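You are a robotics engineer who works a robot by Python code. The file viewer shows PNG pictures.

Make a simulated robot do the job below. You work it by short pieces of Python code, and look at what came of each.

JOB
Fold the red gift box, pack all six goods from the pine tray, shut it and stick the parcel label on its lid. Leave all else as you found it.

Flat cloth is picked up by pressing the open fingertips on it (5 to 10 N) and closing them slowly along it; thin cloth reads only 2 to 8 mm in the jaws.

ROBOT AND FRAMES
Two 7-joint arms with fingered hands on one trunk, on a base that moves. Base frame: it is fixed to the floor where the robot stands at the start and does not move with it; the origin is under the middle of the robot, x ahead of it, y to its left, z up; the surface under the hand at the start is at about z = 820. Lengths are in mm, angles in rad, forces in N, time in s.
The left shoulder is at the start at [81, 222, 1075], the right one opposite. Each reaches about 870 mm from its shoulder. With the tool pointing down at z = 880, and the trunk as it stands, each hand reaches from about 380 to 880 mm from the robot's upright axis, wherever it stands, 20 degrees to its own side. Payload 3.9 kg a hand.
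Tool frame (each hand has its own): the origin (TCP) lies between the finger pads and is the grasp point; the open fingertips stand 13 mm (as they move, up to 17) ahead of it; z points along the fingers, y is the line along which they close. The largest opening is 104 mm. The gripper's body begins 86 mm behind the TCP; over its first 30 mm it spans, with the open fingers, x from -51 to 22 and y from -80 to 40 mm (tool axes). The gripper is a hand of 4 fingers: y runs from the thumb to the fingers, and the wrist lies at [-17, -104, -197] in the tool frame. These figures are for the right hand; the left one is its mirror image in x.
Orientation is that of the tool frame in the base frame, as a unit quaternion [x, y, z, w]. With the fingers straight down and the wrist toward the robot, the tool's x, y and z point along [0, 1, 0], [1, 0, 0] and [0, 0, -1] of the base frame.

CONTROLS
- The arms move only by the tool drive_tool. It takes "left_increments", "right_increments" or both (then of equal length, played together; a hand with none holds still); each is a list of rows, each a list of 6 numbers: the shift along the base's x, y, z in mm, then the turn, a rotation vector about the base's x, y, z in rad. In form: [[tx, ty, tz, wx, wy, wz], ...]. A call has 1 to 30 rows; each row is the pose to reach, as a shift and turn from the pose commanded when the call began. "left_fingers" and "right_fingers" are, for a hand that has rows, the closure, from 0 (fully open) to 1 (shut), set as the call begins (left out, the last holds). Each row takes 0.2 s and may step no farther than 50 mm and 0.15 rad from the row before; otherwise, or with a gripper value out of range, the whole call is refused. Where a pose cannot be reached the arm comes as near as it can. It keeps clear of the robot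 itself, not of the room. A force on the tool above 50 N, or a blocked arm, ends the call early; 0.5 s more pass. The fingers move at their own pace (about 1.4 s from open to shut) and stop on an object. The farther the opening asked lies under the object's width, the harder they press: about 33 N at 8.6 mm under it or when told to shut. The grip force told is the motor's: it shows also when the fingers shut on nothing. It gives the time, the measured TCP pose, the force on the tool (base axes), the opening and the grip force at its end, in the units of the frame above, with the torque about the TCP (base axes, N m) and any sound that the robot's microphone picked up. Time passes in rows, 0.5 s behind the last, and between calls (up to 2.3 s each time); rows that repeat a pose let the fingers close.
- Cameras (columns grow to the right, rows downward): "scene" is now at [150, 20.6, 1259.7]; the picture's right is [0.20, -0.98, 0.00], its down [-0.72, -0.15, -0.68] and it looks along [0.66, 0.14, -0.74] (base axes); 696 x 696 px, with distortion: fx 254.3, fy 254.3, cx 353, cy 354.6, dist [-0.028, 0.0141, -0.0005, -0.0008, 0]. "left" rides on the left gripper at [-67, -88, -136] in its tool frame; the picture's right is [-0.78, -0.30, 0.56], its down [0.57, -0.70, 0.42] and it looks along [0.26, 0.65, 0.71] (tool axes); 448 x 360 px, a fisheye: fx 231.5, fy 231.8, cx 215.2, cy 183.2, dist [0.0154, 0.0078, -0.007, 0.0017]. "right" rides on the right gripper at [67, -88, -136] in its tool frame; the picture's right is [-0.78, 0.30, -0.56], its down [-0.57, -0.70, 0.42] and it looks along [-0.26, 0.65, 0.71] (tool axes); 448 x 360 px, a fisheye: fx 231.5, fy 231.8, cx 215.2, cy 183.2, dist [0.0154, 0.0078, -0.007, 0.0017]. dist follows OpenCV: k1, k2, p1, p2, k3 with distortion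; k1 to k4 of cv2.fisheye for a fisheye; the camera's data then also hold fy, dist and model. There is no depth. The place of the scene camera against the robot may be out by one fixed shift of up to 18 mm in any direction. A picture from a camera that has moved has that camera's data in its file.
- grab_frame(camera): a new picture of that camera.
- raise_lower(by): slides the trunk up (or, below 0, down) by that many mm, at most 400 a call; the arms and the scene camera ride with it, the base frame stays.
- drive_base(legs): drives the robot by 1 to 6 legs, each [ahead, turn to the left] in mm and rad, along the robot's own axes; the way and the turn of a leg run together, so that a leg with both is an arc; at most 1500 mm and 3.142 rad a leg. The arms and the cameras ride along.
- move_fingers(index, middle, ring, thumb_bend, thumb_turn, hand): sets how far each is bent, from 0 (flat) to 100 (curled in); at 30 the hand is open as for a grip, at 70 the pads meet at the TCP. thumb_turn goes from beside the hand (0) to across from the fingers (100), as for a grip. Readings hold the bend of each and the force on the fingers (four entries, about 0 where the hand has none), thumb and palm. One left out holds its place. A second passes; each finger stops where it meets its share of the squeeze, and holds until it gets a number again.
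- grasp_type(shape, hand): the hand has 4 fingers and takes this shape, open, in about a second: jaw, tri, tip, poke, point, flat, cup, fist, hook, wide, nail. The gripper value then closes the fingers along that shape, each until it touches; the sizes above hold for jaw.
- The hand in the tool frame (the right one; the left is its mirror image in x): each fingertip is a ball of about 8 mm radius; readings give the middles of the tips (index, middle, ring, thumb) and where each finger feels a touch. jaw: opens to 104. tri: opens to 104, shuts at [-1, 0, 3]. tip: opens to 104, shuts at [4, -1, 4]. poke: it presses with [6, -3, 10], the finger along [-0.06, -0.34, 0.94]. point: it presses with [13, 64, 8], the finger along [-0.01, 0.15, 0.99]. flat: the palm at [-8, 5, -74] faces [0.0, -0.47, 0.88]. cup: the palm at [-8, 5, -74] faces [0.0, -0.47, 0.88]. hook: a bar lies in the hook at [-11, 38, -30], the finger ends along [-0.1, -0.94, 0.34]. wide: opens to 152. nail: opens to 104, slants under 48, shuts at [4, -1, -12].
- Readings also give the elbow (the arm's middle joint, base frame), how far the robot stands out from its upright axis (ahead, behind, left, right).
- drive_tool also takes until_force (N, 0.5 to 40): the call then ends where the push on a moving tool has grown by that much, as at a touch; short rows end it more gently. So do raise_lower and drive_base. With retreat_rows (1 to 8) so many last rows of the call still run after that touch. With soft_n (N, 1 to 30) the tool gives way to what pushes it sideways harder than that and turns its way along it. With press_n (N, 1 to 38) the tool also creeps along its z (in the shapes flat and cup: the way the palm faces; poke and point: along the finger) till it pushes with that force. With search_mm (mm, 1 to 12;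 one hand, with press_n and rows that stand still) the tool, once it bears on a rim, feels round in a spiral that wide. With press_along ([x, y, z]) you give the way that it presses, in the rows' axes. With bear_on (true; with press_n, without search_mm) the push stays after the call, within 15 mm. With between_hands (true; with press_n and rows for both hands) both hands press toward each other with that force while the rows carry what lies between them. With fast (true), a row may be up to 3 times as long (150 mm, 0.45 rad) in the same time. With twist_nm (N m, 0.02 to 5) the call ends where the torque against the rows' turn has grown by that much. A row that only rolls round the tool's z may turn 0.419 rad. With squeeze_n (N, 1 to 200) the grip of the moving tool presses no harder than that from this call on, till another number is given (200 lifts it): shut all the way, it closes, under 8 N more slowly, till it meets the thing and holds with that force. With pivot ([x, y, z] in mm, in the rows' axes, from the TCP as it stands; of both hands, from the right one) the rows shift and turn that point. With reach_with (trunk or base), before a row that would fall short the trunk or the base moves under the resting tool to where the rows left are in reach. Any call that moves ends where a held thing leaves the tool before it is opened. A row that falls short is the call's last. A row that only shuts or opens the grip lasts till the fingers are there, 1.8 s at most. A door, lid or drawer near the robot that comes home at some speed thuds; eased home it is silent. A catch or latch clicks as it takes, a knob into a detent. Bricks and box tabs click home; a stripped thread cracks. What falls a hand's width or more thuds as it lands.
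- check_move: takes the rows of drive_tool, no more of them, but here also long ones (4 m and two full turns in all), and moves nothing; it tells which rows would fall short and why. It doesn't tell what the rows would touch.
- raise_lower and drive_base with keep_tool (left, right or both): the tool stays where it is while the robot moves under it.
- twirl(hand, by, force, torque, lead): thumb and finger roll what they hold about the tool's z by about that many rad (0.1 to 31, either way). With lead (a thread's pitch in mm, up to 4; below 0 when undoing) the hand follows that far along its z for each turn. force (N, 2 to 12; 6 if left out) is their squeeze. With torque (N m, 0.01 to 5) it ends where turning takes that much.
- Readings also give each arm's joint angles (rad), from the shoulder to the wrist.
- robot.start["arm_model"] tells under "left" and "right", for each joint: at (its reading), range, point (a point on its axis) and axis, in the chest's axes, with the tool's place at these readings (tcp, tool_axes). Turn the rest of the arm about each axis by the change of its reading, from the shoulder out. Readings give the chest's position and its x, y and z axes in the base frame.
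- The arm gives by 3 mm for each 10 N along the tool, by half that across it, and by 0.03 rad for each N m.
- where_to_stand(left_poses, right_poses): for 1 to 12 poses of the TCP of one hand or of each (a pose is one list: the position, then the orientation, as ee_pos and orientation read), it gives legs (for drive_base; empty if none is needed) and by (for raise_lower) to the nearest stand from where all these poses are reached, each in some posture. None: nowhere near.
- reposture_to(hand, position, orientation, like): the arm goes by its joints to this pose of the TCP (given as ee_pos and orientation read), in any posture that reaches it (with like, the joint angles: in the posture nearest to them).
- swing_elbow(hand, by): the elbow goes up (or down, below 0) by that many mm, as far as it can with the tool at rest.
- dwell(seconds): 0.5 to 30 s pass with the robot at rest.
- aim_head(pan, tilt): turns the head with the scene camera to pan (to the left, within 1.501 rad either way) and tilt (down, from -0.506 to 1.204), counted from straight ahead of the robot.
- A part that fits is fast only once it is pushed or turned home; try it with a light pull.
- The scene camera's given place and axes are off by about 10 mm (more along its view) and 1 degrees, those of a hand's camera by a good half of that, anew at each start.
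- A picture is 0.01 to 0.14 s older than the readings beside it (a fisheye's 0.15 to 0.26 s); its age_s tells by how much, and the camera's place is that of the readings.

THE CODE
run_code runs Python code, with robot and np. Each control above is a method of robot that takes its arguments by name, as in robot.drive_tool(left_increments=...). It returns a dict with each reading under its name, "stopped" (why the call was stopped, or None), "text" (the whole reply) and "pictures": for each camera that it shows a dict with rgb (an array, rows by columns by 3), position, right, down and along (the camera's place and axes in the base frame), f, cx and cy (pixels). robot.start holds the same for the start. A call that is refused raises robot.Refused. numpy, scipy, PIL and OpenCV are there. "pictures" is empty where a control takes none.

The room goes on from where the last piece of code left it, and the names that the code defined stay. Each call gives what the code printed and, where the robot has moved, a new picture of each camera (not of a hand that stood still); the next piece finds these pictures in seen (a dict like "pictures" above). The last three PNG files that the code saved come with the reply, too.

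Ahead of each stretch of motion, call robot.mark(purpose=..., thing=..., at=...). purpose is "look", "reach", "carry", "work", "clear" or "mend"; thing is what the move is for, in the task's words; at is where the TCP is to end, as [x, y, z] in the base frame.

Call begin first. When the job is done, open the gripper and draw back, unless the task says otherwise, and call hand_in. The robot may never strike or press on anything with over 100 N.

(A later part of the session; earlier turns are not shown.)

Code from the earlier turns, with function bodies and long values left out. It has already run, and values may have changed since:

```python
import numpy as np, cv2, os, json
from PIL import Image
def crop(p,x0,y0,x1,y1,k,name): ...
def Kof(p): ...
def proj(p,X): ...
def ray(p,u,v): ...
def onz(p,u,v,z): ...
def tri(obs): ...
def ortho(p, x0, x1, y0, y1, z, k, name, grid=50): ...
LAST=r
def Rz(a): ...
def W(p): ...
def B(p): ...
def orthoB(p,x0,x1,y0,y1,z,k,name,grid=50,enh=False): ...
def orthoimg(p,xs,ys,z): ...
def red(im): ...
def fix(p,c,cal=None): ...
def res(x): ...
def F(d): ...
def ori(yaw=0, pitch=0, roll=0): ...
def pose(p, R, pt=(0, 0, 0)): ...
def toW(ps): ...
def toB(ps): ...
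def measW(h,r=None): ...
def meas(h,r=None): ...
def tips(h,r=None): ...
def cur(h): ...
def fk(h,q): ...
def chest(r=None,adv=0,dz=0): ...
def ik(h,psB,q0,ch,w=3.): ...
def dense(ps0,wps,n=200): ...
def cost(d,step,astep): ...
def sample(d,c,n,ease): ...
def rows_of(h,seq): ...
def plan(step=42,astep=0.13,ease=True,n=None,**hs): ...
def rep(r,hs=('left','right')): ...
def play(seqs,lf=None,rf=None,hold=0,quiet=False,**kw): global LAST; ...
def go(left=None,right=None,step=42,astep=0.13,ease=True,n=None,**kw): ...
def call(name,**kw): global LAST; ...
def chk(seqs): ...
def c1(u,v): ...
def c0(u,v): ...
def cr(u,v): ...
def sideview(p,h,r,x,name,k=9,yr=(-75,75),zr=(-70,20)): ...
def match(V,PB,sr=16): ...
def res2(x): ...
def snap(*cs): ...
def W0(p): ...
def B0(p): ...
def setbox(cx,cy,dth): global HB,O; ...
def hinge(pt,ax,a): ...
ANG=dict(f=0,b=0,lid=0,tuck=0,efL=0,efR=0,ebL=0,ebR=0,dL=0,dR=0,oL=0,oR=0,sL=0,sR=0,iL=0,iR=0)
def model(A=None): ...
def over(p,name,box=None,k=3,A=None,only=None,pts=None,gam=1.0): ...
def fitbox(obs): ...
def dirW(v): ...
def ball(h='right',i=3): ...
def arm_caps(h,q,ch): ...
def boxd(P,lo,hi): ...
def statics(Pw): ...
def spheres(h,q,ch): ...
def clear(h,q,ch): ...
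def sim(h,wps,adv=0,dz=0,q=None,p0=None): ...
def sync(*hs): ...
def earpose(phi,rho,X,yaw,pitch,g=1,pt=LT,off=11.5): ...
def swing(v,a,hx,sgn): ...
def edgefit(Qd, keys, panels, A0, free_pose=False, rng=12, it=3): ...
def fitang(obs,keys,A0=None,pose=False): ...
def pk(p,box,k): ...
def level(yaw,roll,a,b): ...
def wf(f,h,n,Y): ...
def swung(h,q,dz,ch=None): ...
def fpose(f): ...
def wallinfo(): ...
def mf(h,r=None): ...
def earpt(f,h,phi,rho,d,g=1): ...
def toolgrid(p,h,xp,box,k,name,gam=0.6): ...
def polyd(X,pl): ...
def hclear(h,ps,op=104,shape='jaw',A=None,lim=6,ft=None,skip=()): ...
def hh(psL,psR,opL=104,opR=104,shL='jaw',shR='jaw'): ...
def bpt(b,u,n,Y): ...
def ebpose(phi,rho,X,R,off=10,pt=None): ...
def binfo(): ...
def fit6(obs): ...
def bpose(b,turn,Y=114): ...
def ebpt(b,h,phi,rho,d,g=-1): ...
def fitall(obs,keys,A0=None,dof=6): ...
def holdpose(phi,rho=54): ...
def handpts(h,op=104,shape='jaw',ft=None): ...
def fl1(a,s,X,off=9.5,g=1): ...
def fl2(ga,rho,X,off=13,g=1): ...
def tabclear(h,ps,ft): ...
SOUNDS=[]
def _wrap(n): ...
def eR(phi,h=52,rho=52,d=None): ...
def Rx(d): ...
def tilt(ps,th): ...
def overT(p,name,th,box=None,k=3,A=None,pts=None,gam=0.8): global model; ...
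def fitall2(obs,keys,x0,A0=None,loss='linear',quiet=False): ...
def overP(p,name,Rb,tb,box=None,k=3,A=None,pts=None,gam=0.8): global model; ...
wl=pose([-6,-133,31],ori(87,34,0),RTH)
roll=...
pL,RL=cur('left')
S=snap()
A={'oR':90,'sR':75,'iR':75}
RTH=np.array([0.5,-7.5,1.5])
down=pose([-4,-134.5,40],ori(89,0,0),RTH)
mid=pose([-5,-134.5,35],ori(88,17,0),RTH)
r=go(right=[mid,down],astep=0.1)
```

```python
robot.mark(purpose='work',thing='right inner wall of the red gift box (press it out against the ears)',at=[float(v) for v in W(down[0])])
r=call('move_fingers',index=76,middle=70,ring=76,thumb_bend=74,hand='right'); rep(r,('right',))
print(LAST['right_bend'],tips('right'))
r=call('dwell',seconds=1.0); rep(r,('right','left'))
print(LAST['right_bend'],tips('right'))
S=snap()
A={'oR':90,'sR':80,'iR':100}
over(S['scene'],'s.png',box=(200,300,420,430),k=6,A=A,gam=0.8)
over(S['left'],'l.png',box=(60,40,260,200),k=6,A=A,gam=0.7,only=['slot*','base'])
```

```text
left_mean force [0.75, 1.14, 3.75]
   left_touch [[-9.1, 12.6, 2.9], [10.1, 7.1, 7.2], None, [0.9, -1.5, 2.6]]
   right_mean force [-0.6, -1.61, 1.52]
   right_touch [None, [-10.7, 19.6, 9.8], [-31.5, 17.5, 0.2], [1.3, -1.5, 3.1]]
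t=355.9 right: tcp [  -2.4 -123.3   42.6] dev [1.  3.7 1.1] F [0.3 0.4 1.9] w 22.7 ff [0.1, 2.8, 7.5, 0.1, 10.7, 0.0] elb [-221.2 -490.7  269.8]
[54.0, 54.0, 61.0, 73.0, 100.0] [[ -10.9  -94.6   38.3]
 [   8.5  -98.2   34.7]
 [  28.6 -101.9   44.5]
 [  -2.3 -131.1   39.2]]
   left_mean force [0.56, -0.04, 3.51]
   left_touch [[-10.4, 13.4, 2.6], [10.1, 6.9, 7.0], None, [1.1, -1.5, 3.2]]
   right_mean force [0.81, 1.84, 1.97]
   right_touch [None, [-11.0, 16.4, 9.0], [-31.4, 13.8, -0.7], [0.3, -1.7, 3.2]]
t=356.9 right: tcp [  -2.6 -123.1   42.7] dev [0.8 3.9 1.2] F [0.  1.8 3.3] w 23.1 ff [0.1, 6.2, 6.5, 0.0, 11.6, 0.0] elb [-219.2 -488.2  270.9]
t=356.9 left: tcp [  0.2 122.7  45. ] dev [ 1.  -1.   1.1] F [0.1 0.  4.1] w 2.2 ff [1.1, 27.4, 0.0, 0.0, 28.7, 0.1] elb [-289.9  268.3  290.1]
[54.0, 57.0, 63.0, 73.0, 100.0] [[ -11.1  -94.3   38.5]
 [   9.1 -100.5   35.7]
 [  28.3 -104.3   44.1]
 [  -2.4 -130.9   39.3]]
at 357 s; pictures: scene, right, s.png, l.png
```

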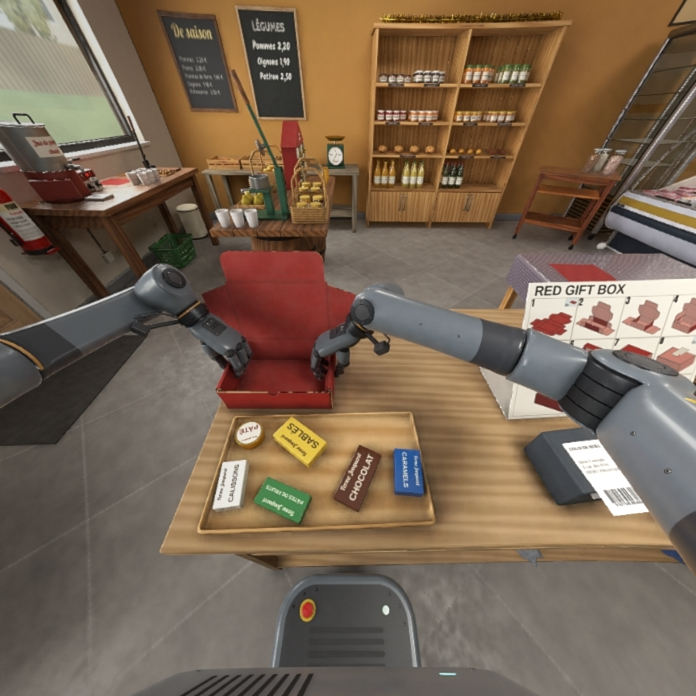

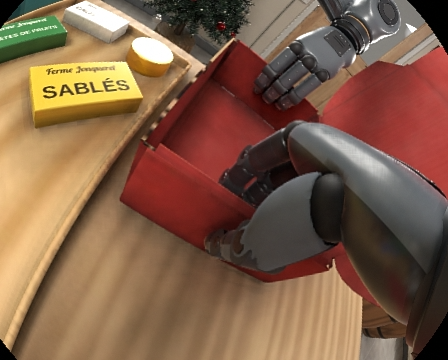

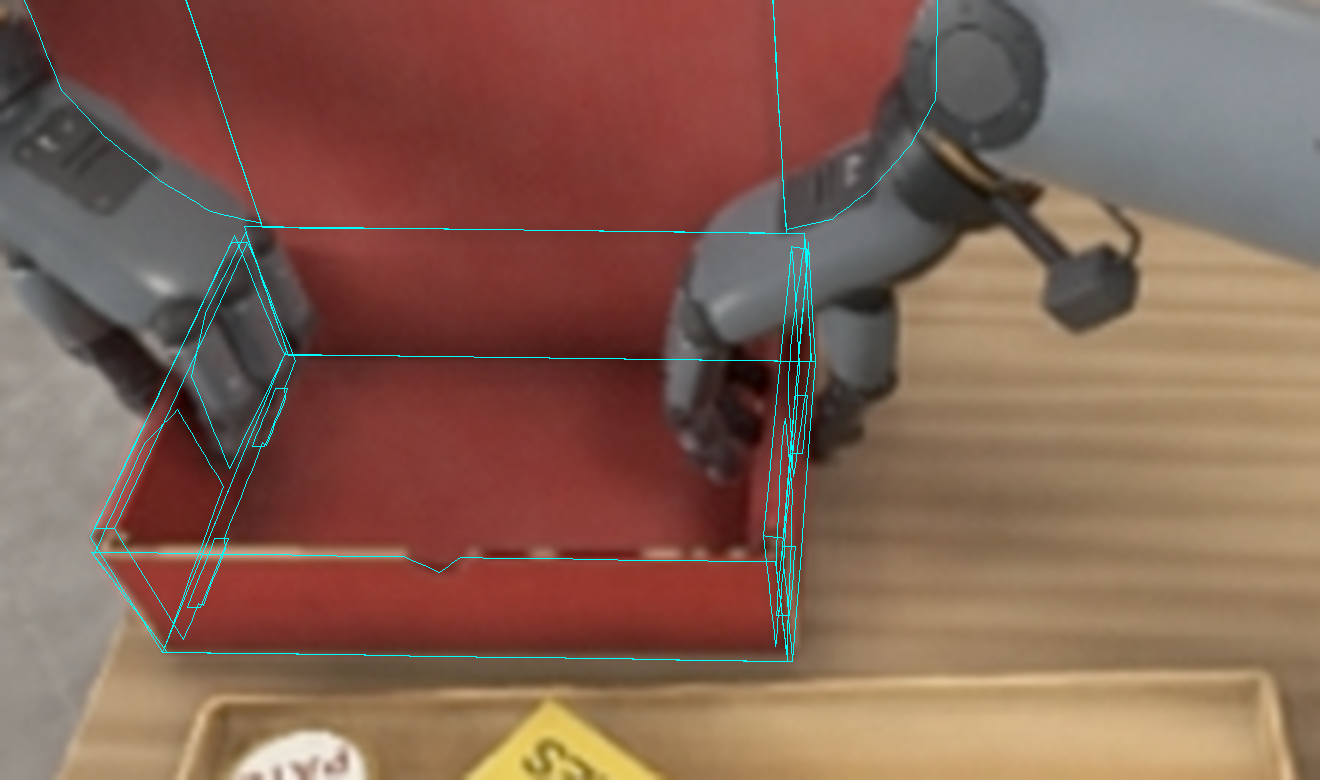

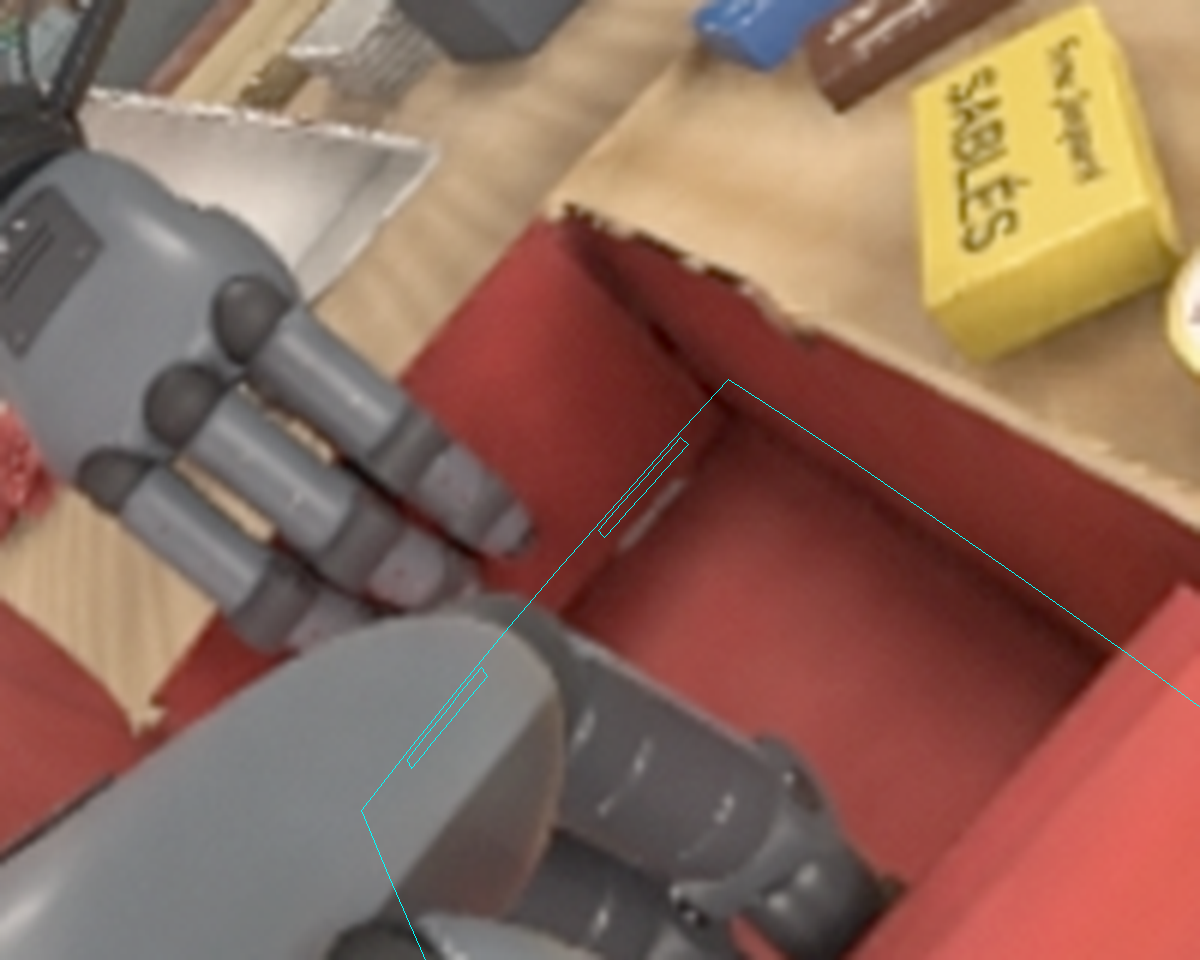

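```python
r=call('move_fingers',index=80,middle=80,ring=80,thumb_bend=78,hand='right'); rep(r,('right',))
print(LAST['right_bend'],tips('right'))
r=call('dwell',seconds=0.8); rep(r,('right','left'))
print(LAST['right_bend'],tips('right'),LAST['right_gripper_force'])
S=snap()
over(S['scene'],'s.png',box=(200,300,420,430),k=6,A=A,gam=0.8,only=['base'])
over(S['left'],'l.png',box=(60,40,260,200),k=6,A=A,gam=0.7,only=['slot*','base'])
over(S['right'],'r.png',box=(100,60,360,300),k=5,A=A,gam=0.7,only=['base'])
```

```text
left_mean force [0.27, 0.08, 3.52]
   left_touch [[-10.1, 13.5, 2.5], [10.2, 7.0, 6.9], None, [1.2, -0.9, 3.1]]
   right_mean force [0.16, 1.34, 0.72]
   right_touch [[8.4, 7.5, 2.2], [-11.4, 8.0, 6.1], [-31.4, 8.1, -2.5], [0.7, -2.5, 0.6]]
t=357.9 right: tcp [  -2.6 -125.    41.5] dev [0.8 2.  0. ] F [ 0.1  0.6 -1.1] w 6.0 ff [9.8, 5.0, 5.7, 0.1, 18.9, 0.0] elb [-222.8 -491.2  266.8]
[69.0, 64.0, 68.0, 67.0, 100.0] [[  -9.9 -111.4   40.1]
 [   8.3 -111.3   35.4]
 [  29.5 -110.2   43.8]
 [  -4.4 -132.1   40.8]]
   left_mean force [0.02, -0.12, 3.35]
   left_touch [[-10.4, 12.4, 2.9], [9.8, 7.1, 6.4], None, [0.5, -0.3, 3.2]]
   right_mean force [0.3, 1.17, -1.2]
   right_touch [[8.2, 7.6, 2.2], [-10.6, 7.5, 6.4], [-31.4, 9.2, -2.7], [1.5, -2.4, 1.3]]
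t=358.7 right: tcp [  -2.3 -124.9   41.9] dev [1.1 2.1 0.4] F [-0.6  1.3 -1.4] w 6.0 ff [9.7, 5.5, 5.6, 0.0, 19.5, 0.0] elb [-223.1 -490.   269.1]
t=358.7 left: tcp [ -0.7 123.6  46. ] dev [ 0.  -0.2  2.1] F [-0.8  0.1  3.3] w 2.4 ff [0.5, 27.7, 0.0, 0.0, 28.2, 0.0] elb [-289.9  268.3  290.1]
[69.0, 64.0, 68.0, 68.0, 100.0] [[  -9.7 -111.3   40.5]
 [   8.6 -111.2   35.9]
 [  29.8 -110.1   44.3]
 [  -4.1 -132.    41.2]] 20.3
at 359 s; pictures: scene, right, s.png, l.png, r.png
```

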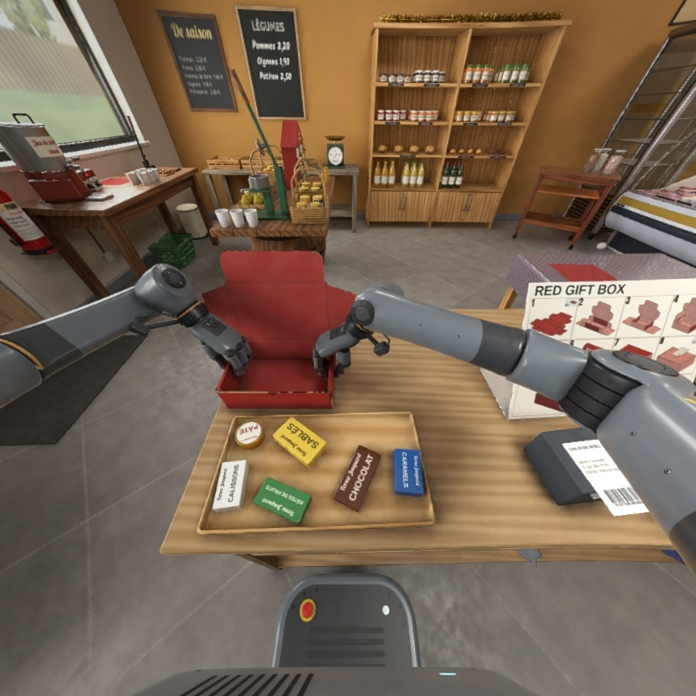

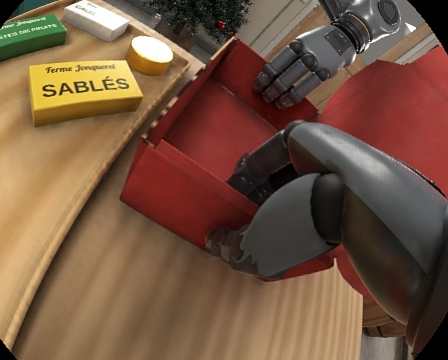

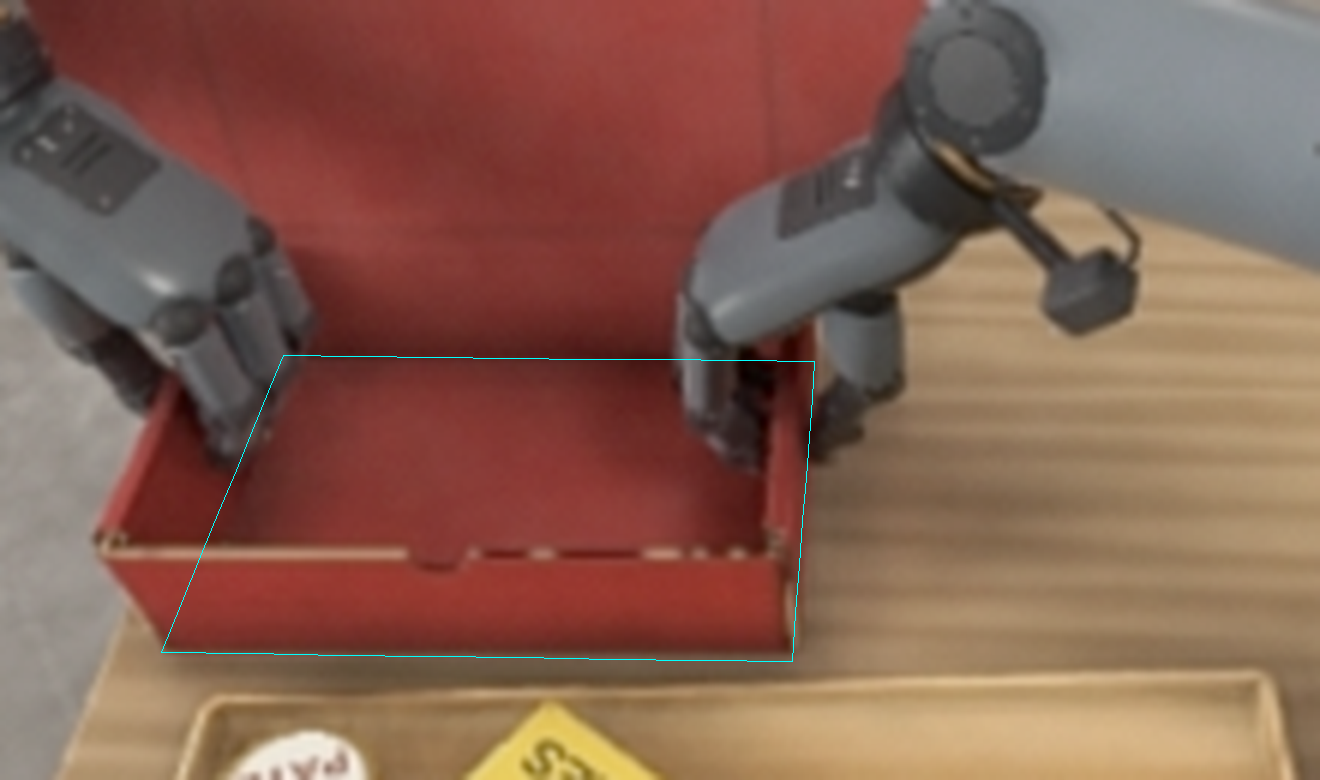

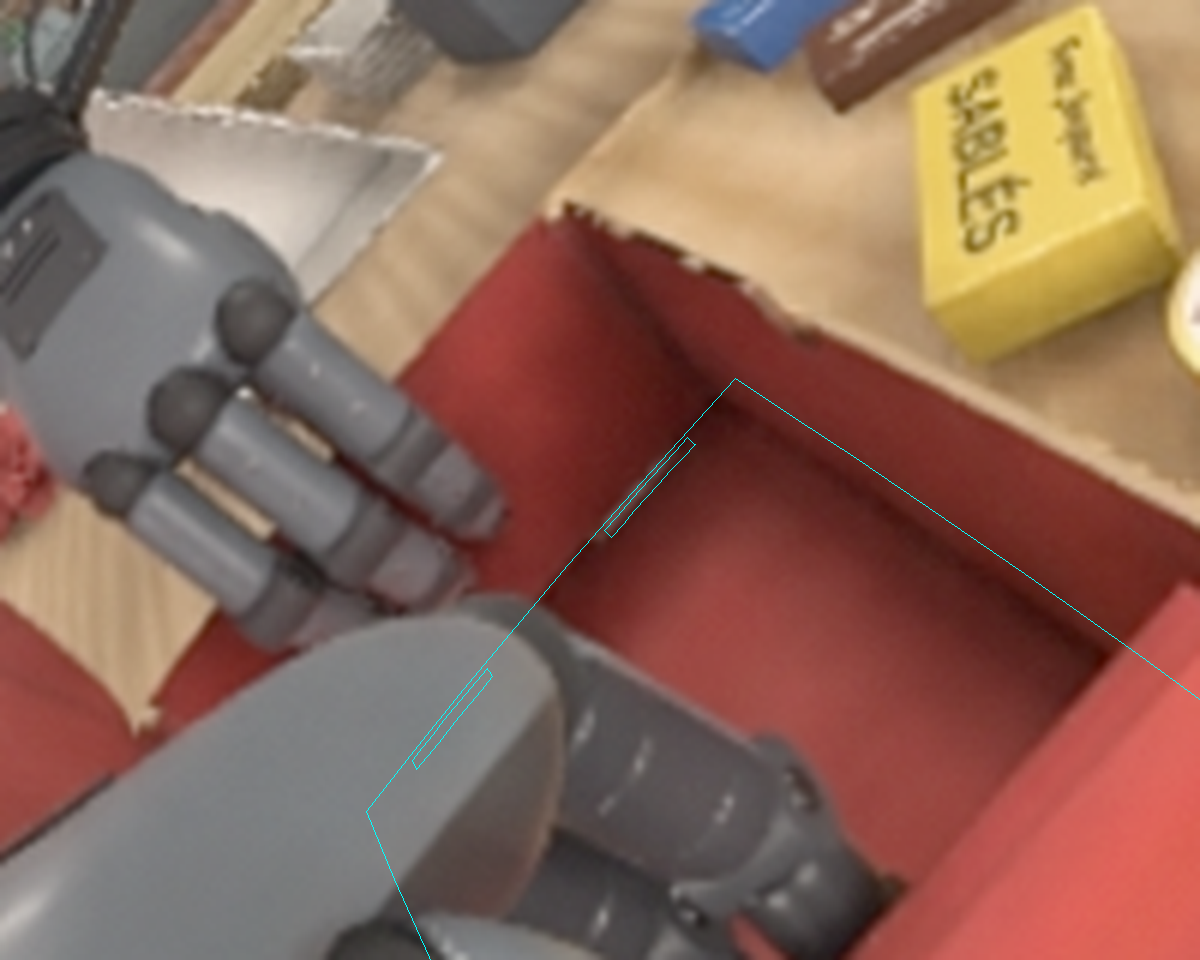

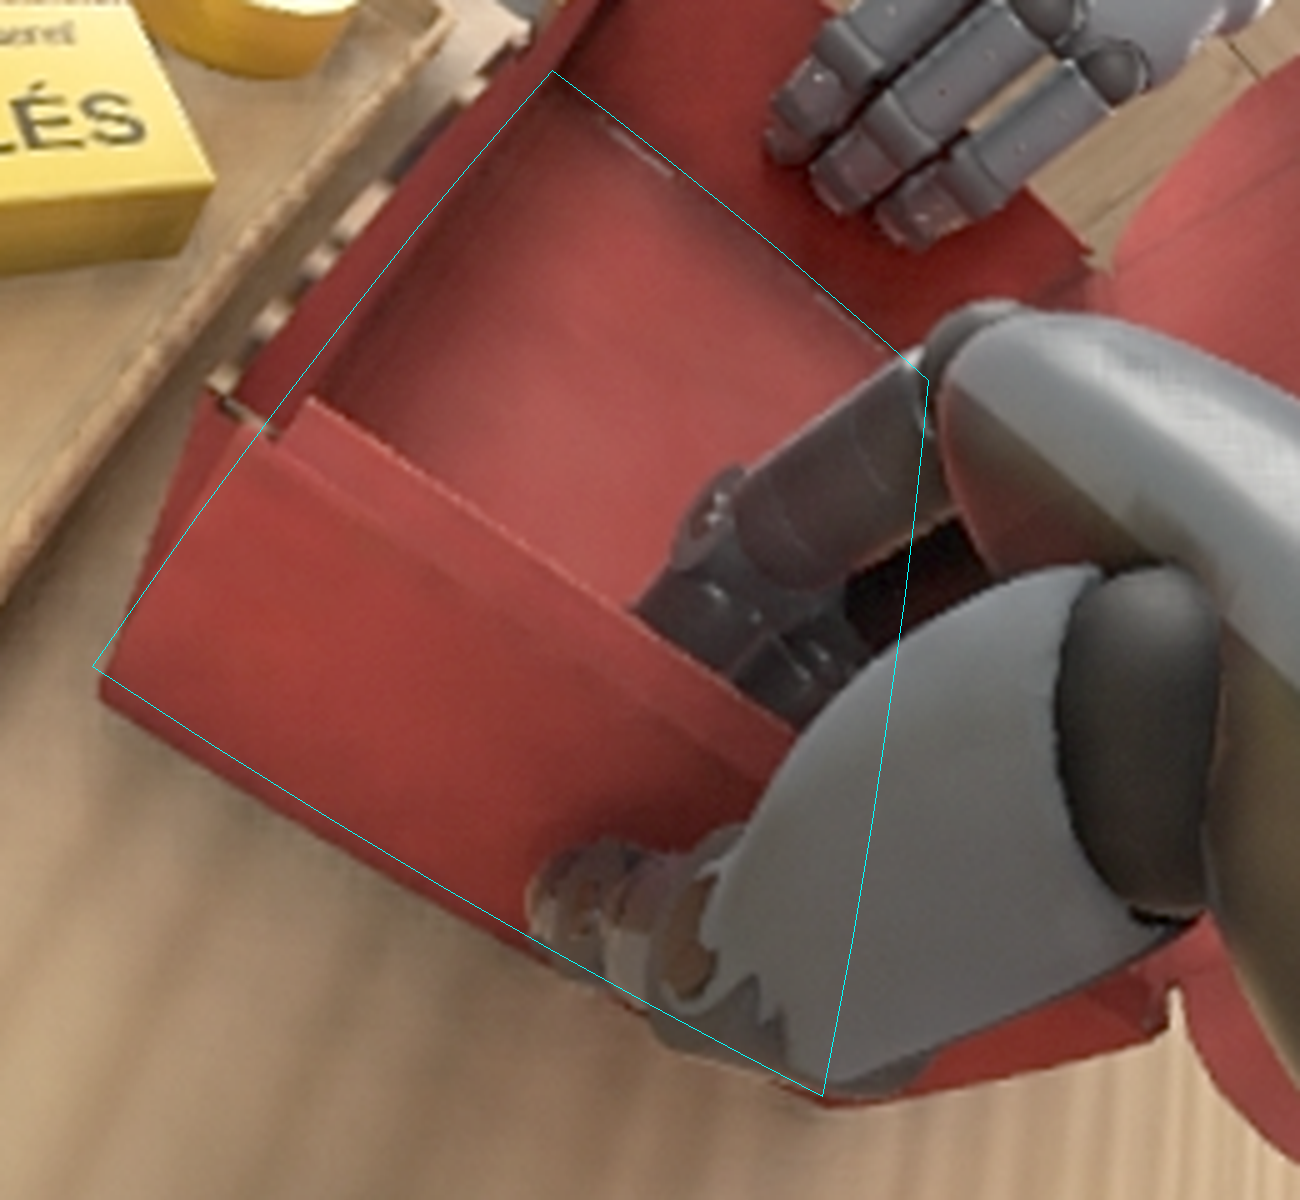

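```python
robot.mark(purpose='work',thing='right wall of the red gift box (press its top down till the tabs click)',at=[float(v) for v in W([0,-133,85])])
r=call('move_fingers',index=65,middle=65,ring=65,thumb_bend=64,hand='right'); rep(r,('right',))
print(LAST['right_bend'],tips('right'))
p,R=cur('right')
RT=np.array([-11,15,4.7])
top=pose([8,-121.5,97],ori(90,20,3),RT)
r=go(right=[(p+[0,3,20],R),(p+[0,3,50],R),top],step=30)
print(LAST['right_bend'],tips('right'))
S=snap()
over(S['scene'],'s.png',box=(200,300,420,430),k=6,A=A,gam=0.8,only=['base'])
over(S['left'],'l.png',box=(60,40,260,200),k=6,A=A,gam=0.7,only=['slot*','base','sR'])
over(S['right'],'r.png',box=(100,60,360,300),k=5,A=A,gam=0.7,only=['base','sR'])
```

```text
left_mean force [0.27, -0.29, 3.48]
   left_touch [[-11.3, 13.6, 3.7], [9.8, 6.5, 7.2], None, [1.0, -1.8, 3.0]]
   right_mean force [0.45, 0.94, -0.15]
   right_touch [[8.5, 6.9, 3.5], None, [-31.0, 8.5, 1.4], None]
t=360.0 right: tcp [  -3.4 -123.9   43.4] dev [-0.   3.1  1.9] F [0.2 2.1 1.2] w 16.2 ff [1.2, 0.1, 0.8, 0.1, 0.1, 0.1] elb [-223.1 -490.   269.1]
[66.0, 64.0, 64.0, 63.0, 100.0] [[ -11.4 -111.5   38.9]
 [   7.9 -109.2   39.9]
 [  27.9 -109.1   42.1]
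 [  -4.6 -140.6   40.6]]
   left_touch [[-9.4, 13.4, 2.9], [10.5, 6.2, 7.0], None, [1.4, -1.5, 3.4]]
   right joints allow a turn about the tool's z of [3.316, -2.443]
t=362.0 right: tcp [  -1.9 -135.6   97.8] dev [1.1 1.6 0.9] F [-0.2  0.9  0.3] w 17.0 ff [0.1, 0.0, 0.0, 0.0, 0.0, 0.0] elb [-248.9 -525.   252.9]
[65.0, 65.0, 65.0, 63.0, 100.0] [[ -10.6 -121.1   98.5]
 [   9.5 -121.2   98.6]
 [  29.5 -121.3  101.4]
 [  -2.8 -151.4   90. ]]
at 362 s; pictures: scene, right, s.png, l.png, r.png
```

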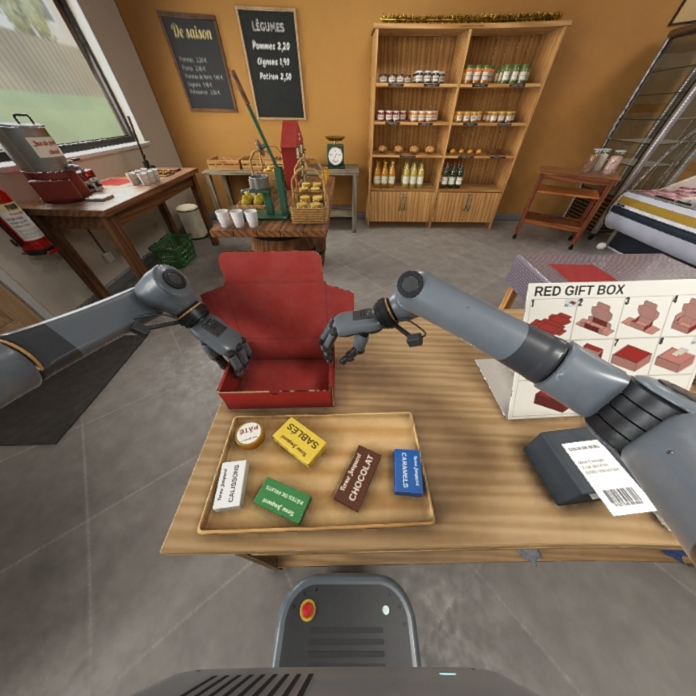

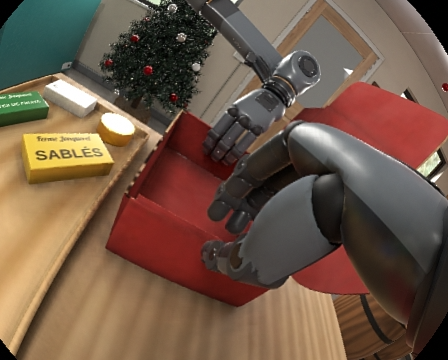

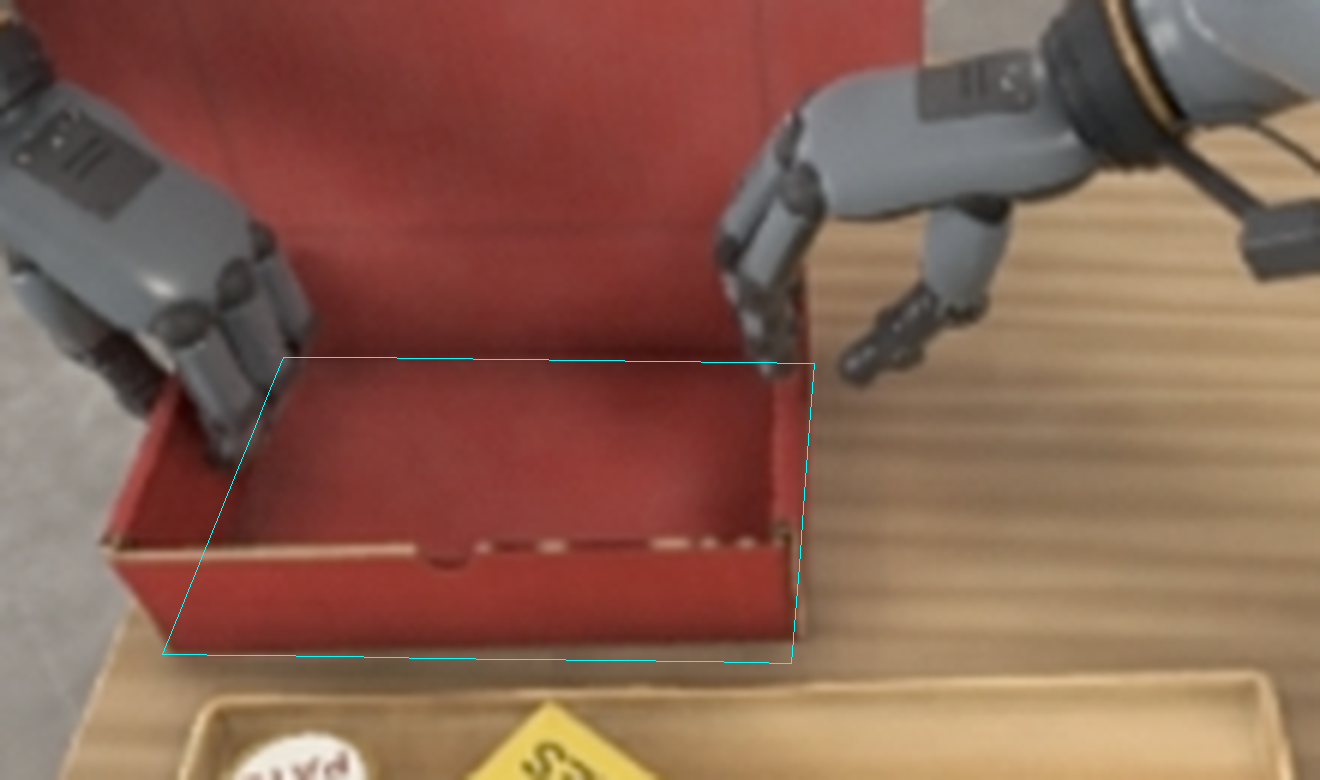

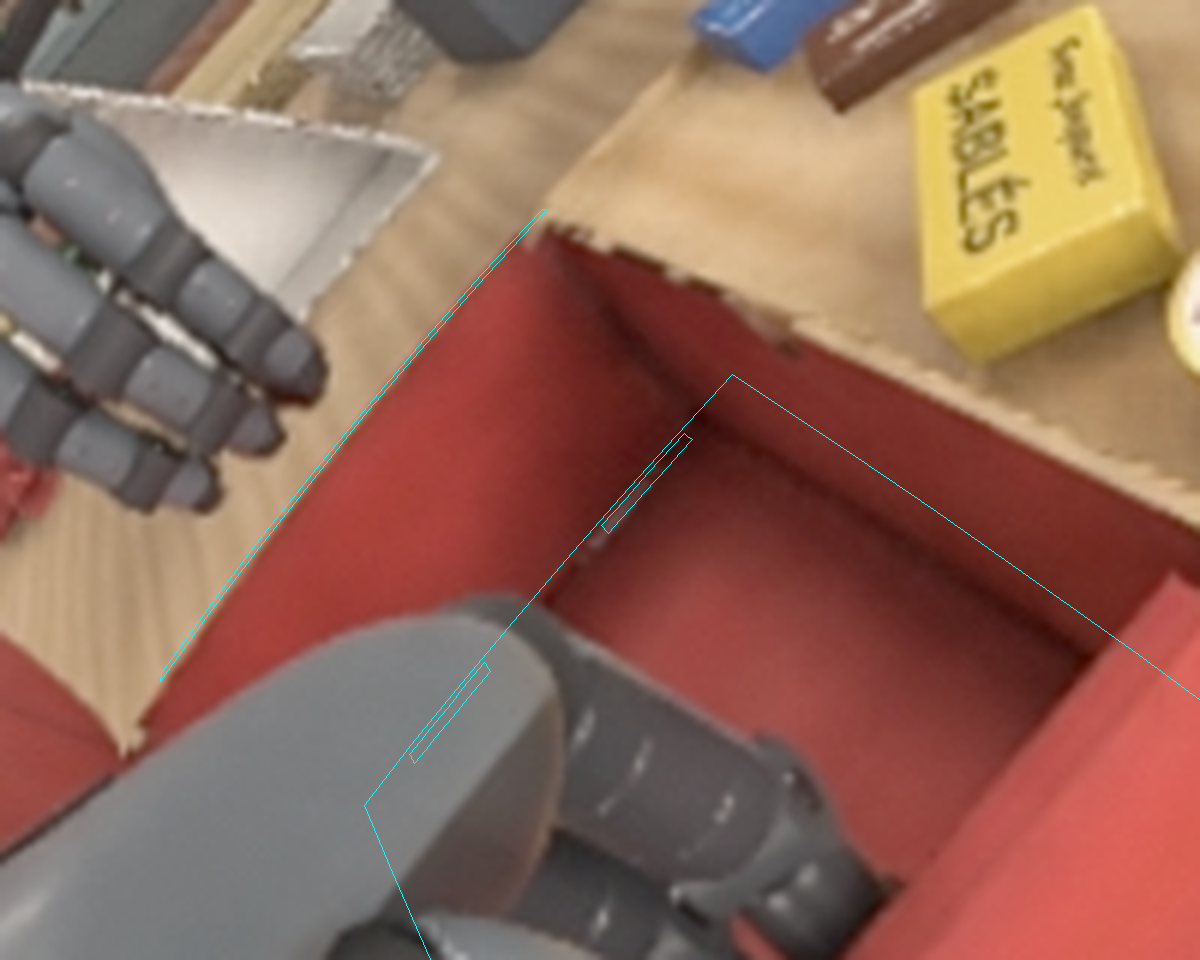

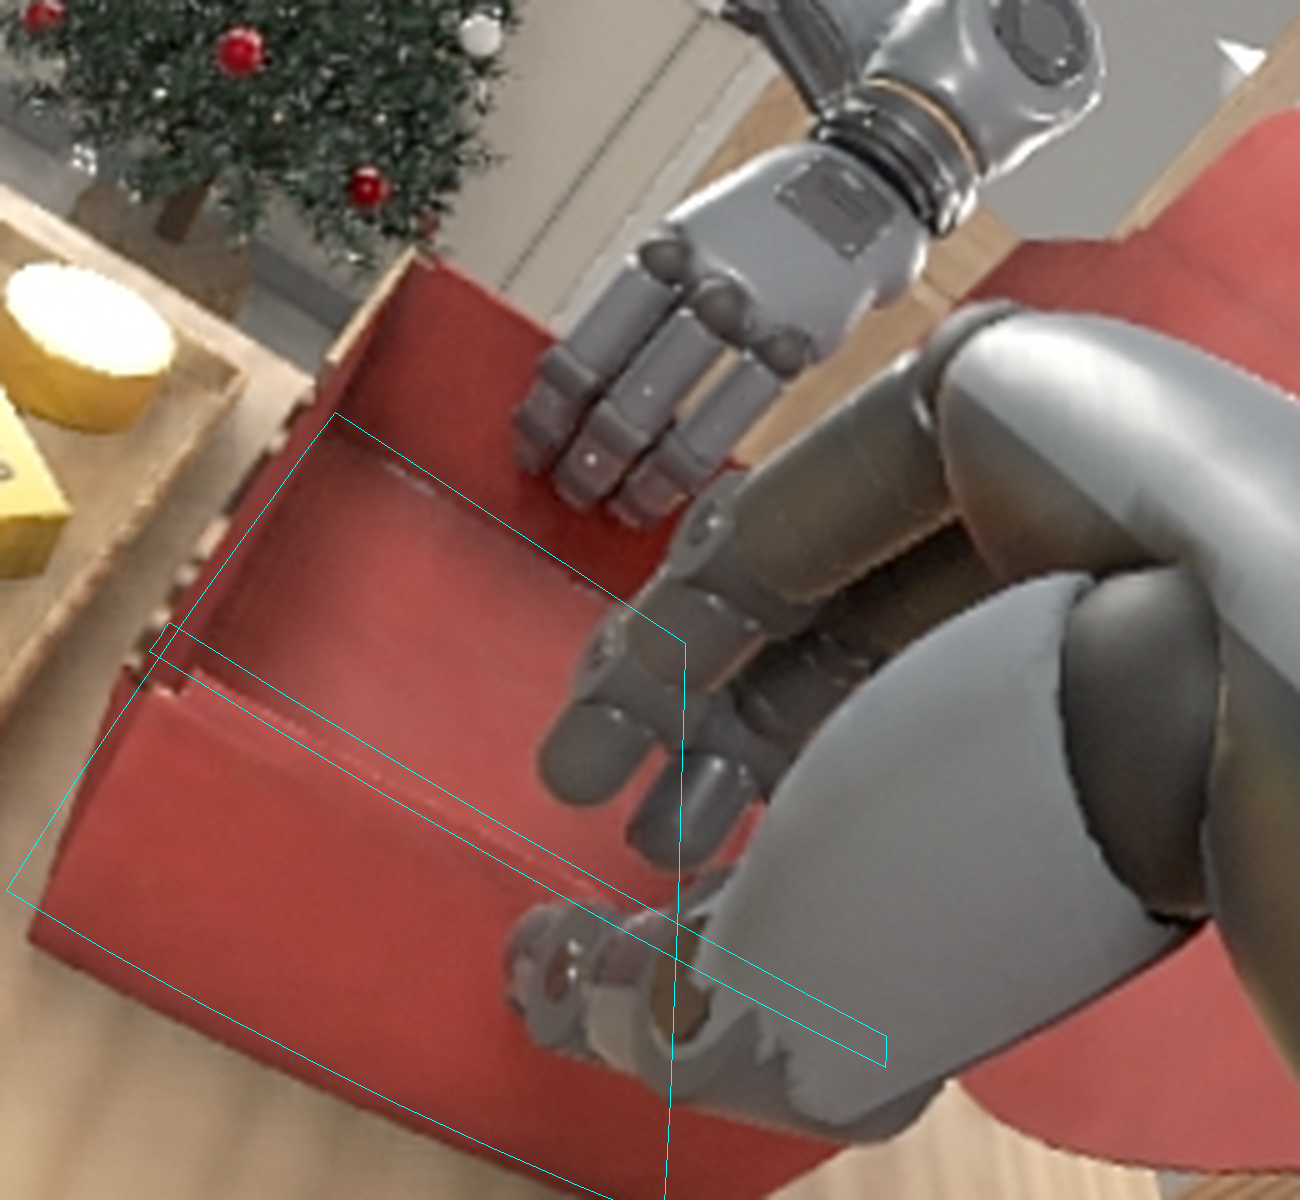

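```python
s=pk(S['scene'],(200,300),6); rr=pk(S['right'],(100,60),5); l=pk(S['left'],(60,40),6)
obs=[s(170,652)+([-81,124,0],),s(803,638)+([-81,-124,0],),s(106,549)+('f',5),s(788,543)+('f',1),
 rr(27,938)+([-81,-124.5,0],),rr(127,672)+('f',1),rr(415,256)+('f',5),rr(192,667)+([-76,-115,79.5],),rr(158,700)+([-76,-124,76],),
 l(540,222)+('f',1),l(125,748)+('b',1)]
x3=fitall(obs,['f','b'],dof=3)
for o in obs[4:9]:
    for z in (0,76,79.5): print(B(onz(o[0],o[1],o[2],W([0,0,z])[2])),end=' ')
    print()
```

```text
pose [ 3.7 -3.   1.8] {'f': 86.9, 'b': 80.7} 
res [[0.8, 1.3], [1.1, 2.2], [0.5, 0.5], [0.7, 0.1], [-1.7, 0.1], [1.3, -0.5], [1.9, -1.1], [1.9, -2.0], [2.7, 0.3], [0.3, -2.3], [-1.3, -0.4]]
[ -71.9 -128.8    0. ] [ -69.2 -178.8   76. ] [ -69.1 -181.1   79.5] 
[-84.7 -48.5   0. ] [ -77.1 -129.6   76. ] [ -76.7 -133.3   79.5] 
[-97.8 328.9   0. ] [-85.2 101.8  76. ] [-84.6  91.4  79.5] 
[-71.9 -34.1   0. ] [ -69.3 -120.8   76. ] [ -69.1 -124.8   79.5] 
[-74.6 -51.    0. ] [ -70.9 -131.1   76. ] [ -70.7 -134.8   79.5]
at 362 s; pictures: none, as the robot has not moved
```

```python
p,R=cur('right')
r=play({'right':[(p+[1,-1.2,-6],R)]+[(p+[1,-1.2,-10],R)]*10},press_n=22,press_along=[0,0,-1])
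print(LAST['right_bend'],tips('right'),mf('right'),SOUNDS[-3:])
```

```text
!!SOUND drive_tool 364.7 heard: click, click
   left_mean force [1.35, -1.34, 0.35]
   left_touch [[-10.8, 13.5, 3.6], [9.6, 7.2, 7.5], None, [0.8, -1.3, 3.8]]
   right_mean force [-1.9, -0.48, 20.78]
   right_touch [None, [-14.5, 9.6, 11.6], None, None]
   right joints allow a turn about the tool's z of [3.316, -2.269]
   heard click, click
t=364.7 right: tcp [  -1.9 -133.6   84. ] dev [0. 0. 0.] F [-0.6  1.3 21.1] w 17.0 ff [0.0, 21.0, 0.0, 0.1, 0.1, 0.0] elb [-250.3 -522.3  241.3]
[65.0, 67.0, 65.0, 63.0, 100.0] [[ -10.6 -119.1   84.8]
 [   8.4 -120.4   85. ]
 [  29.4 -119.4   88.6]
 [  -2.7 -149.2   75.9]] [-1.7 -1.1 20.8] [('drive_tool', 307.3, 'heard: click, click'), ('drive_tool', 364.7, 'heard: click, click')]
at 365 s; pictures: scene, right
```

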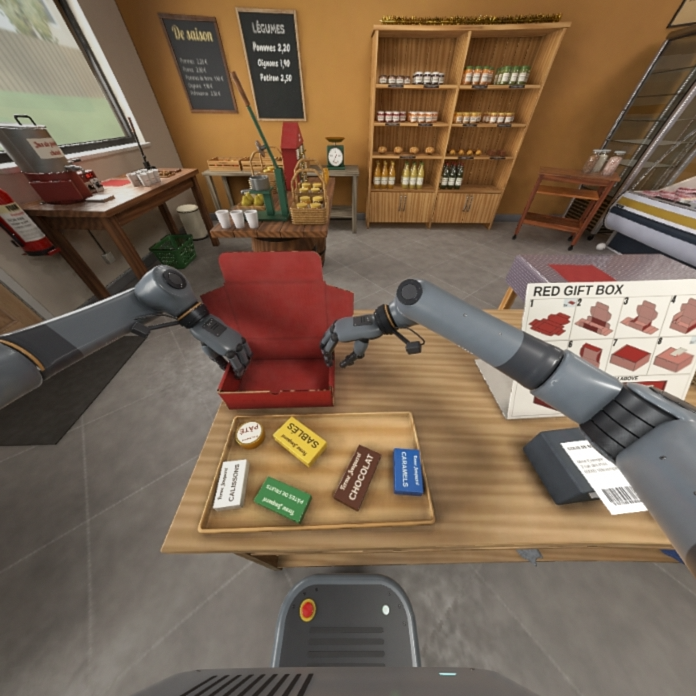

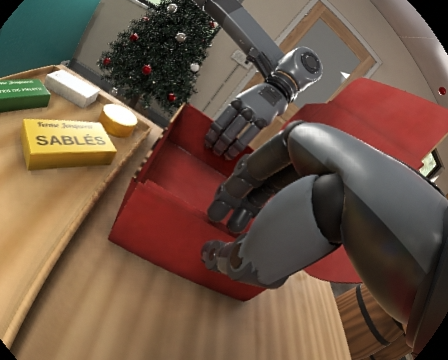

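```python
ANG.update(oR=90,sR=85,iR=95,sL=85,iL=95,efR=90,ebR=90)
S=snap(); SG=S
bs=(195,405,445,540)
Image.fromarray(S['scene']['rgb'][bs[1]:bs[3],bs[0]:bs[2]]).resize((250*6,135*6),Image.LANCZOS).save('s.png')
bl=(160,0,400,150)
Image.fromarray(S['left']['rgb'][bl[1]:bl[3],bl[0]:bl[2]]).resize((240*6,150*6),Image.LANCZOS).save('l.png')
br=(0,60,170,190)
Image.fromarray(S['right']['rgb'][br[1]:br[3],br[0]:br[2]]).resize((170*8,130*8),Image.LANCZOS).save('r.png')
```

```text
at 365 s; pictures: s.png, l.png, r.png
```

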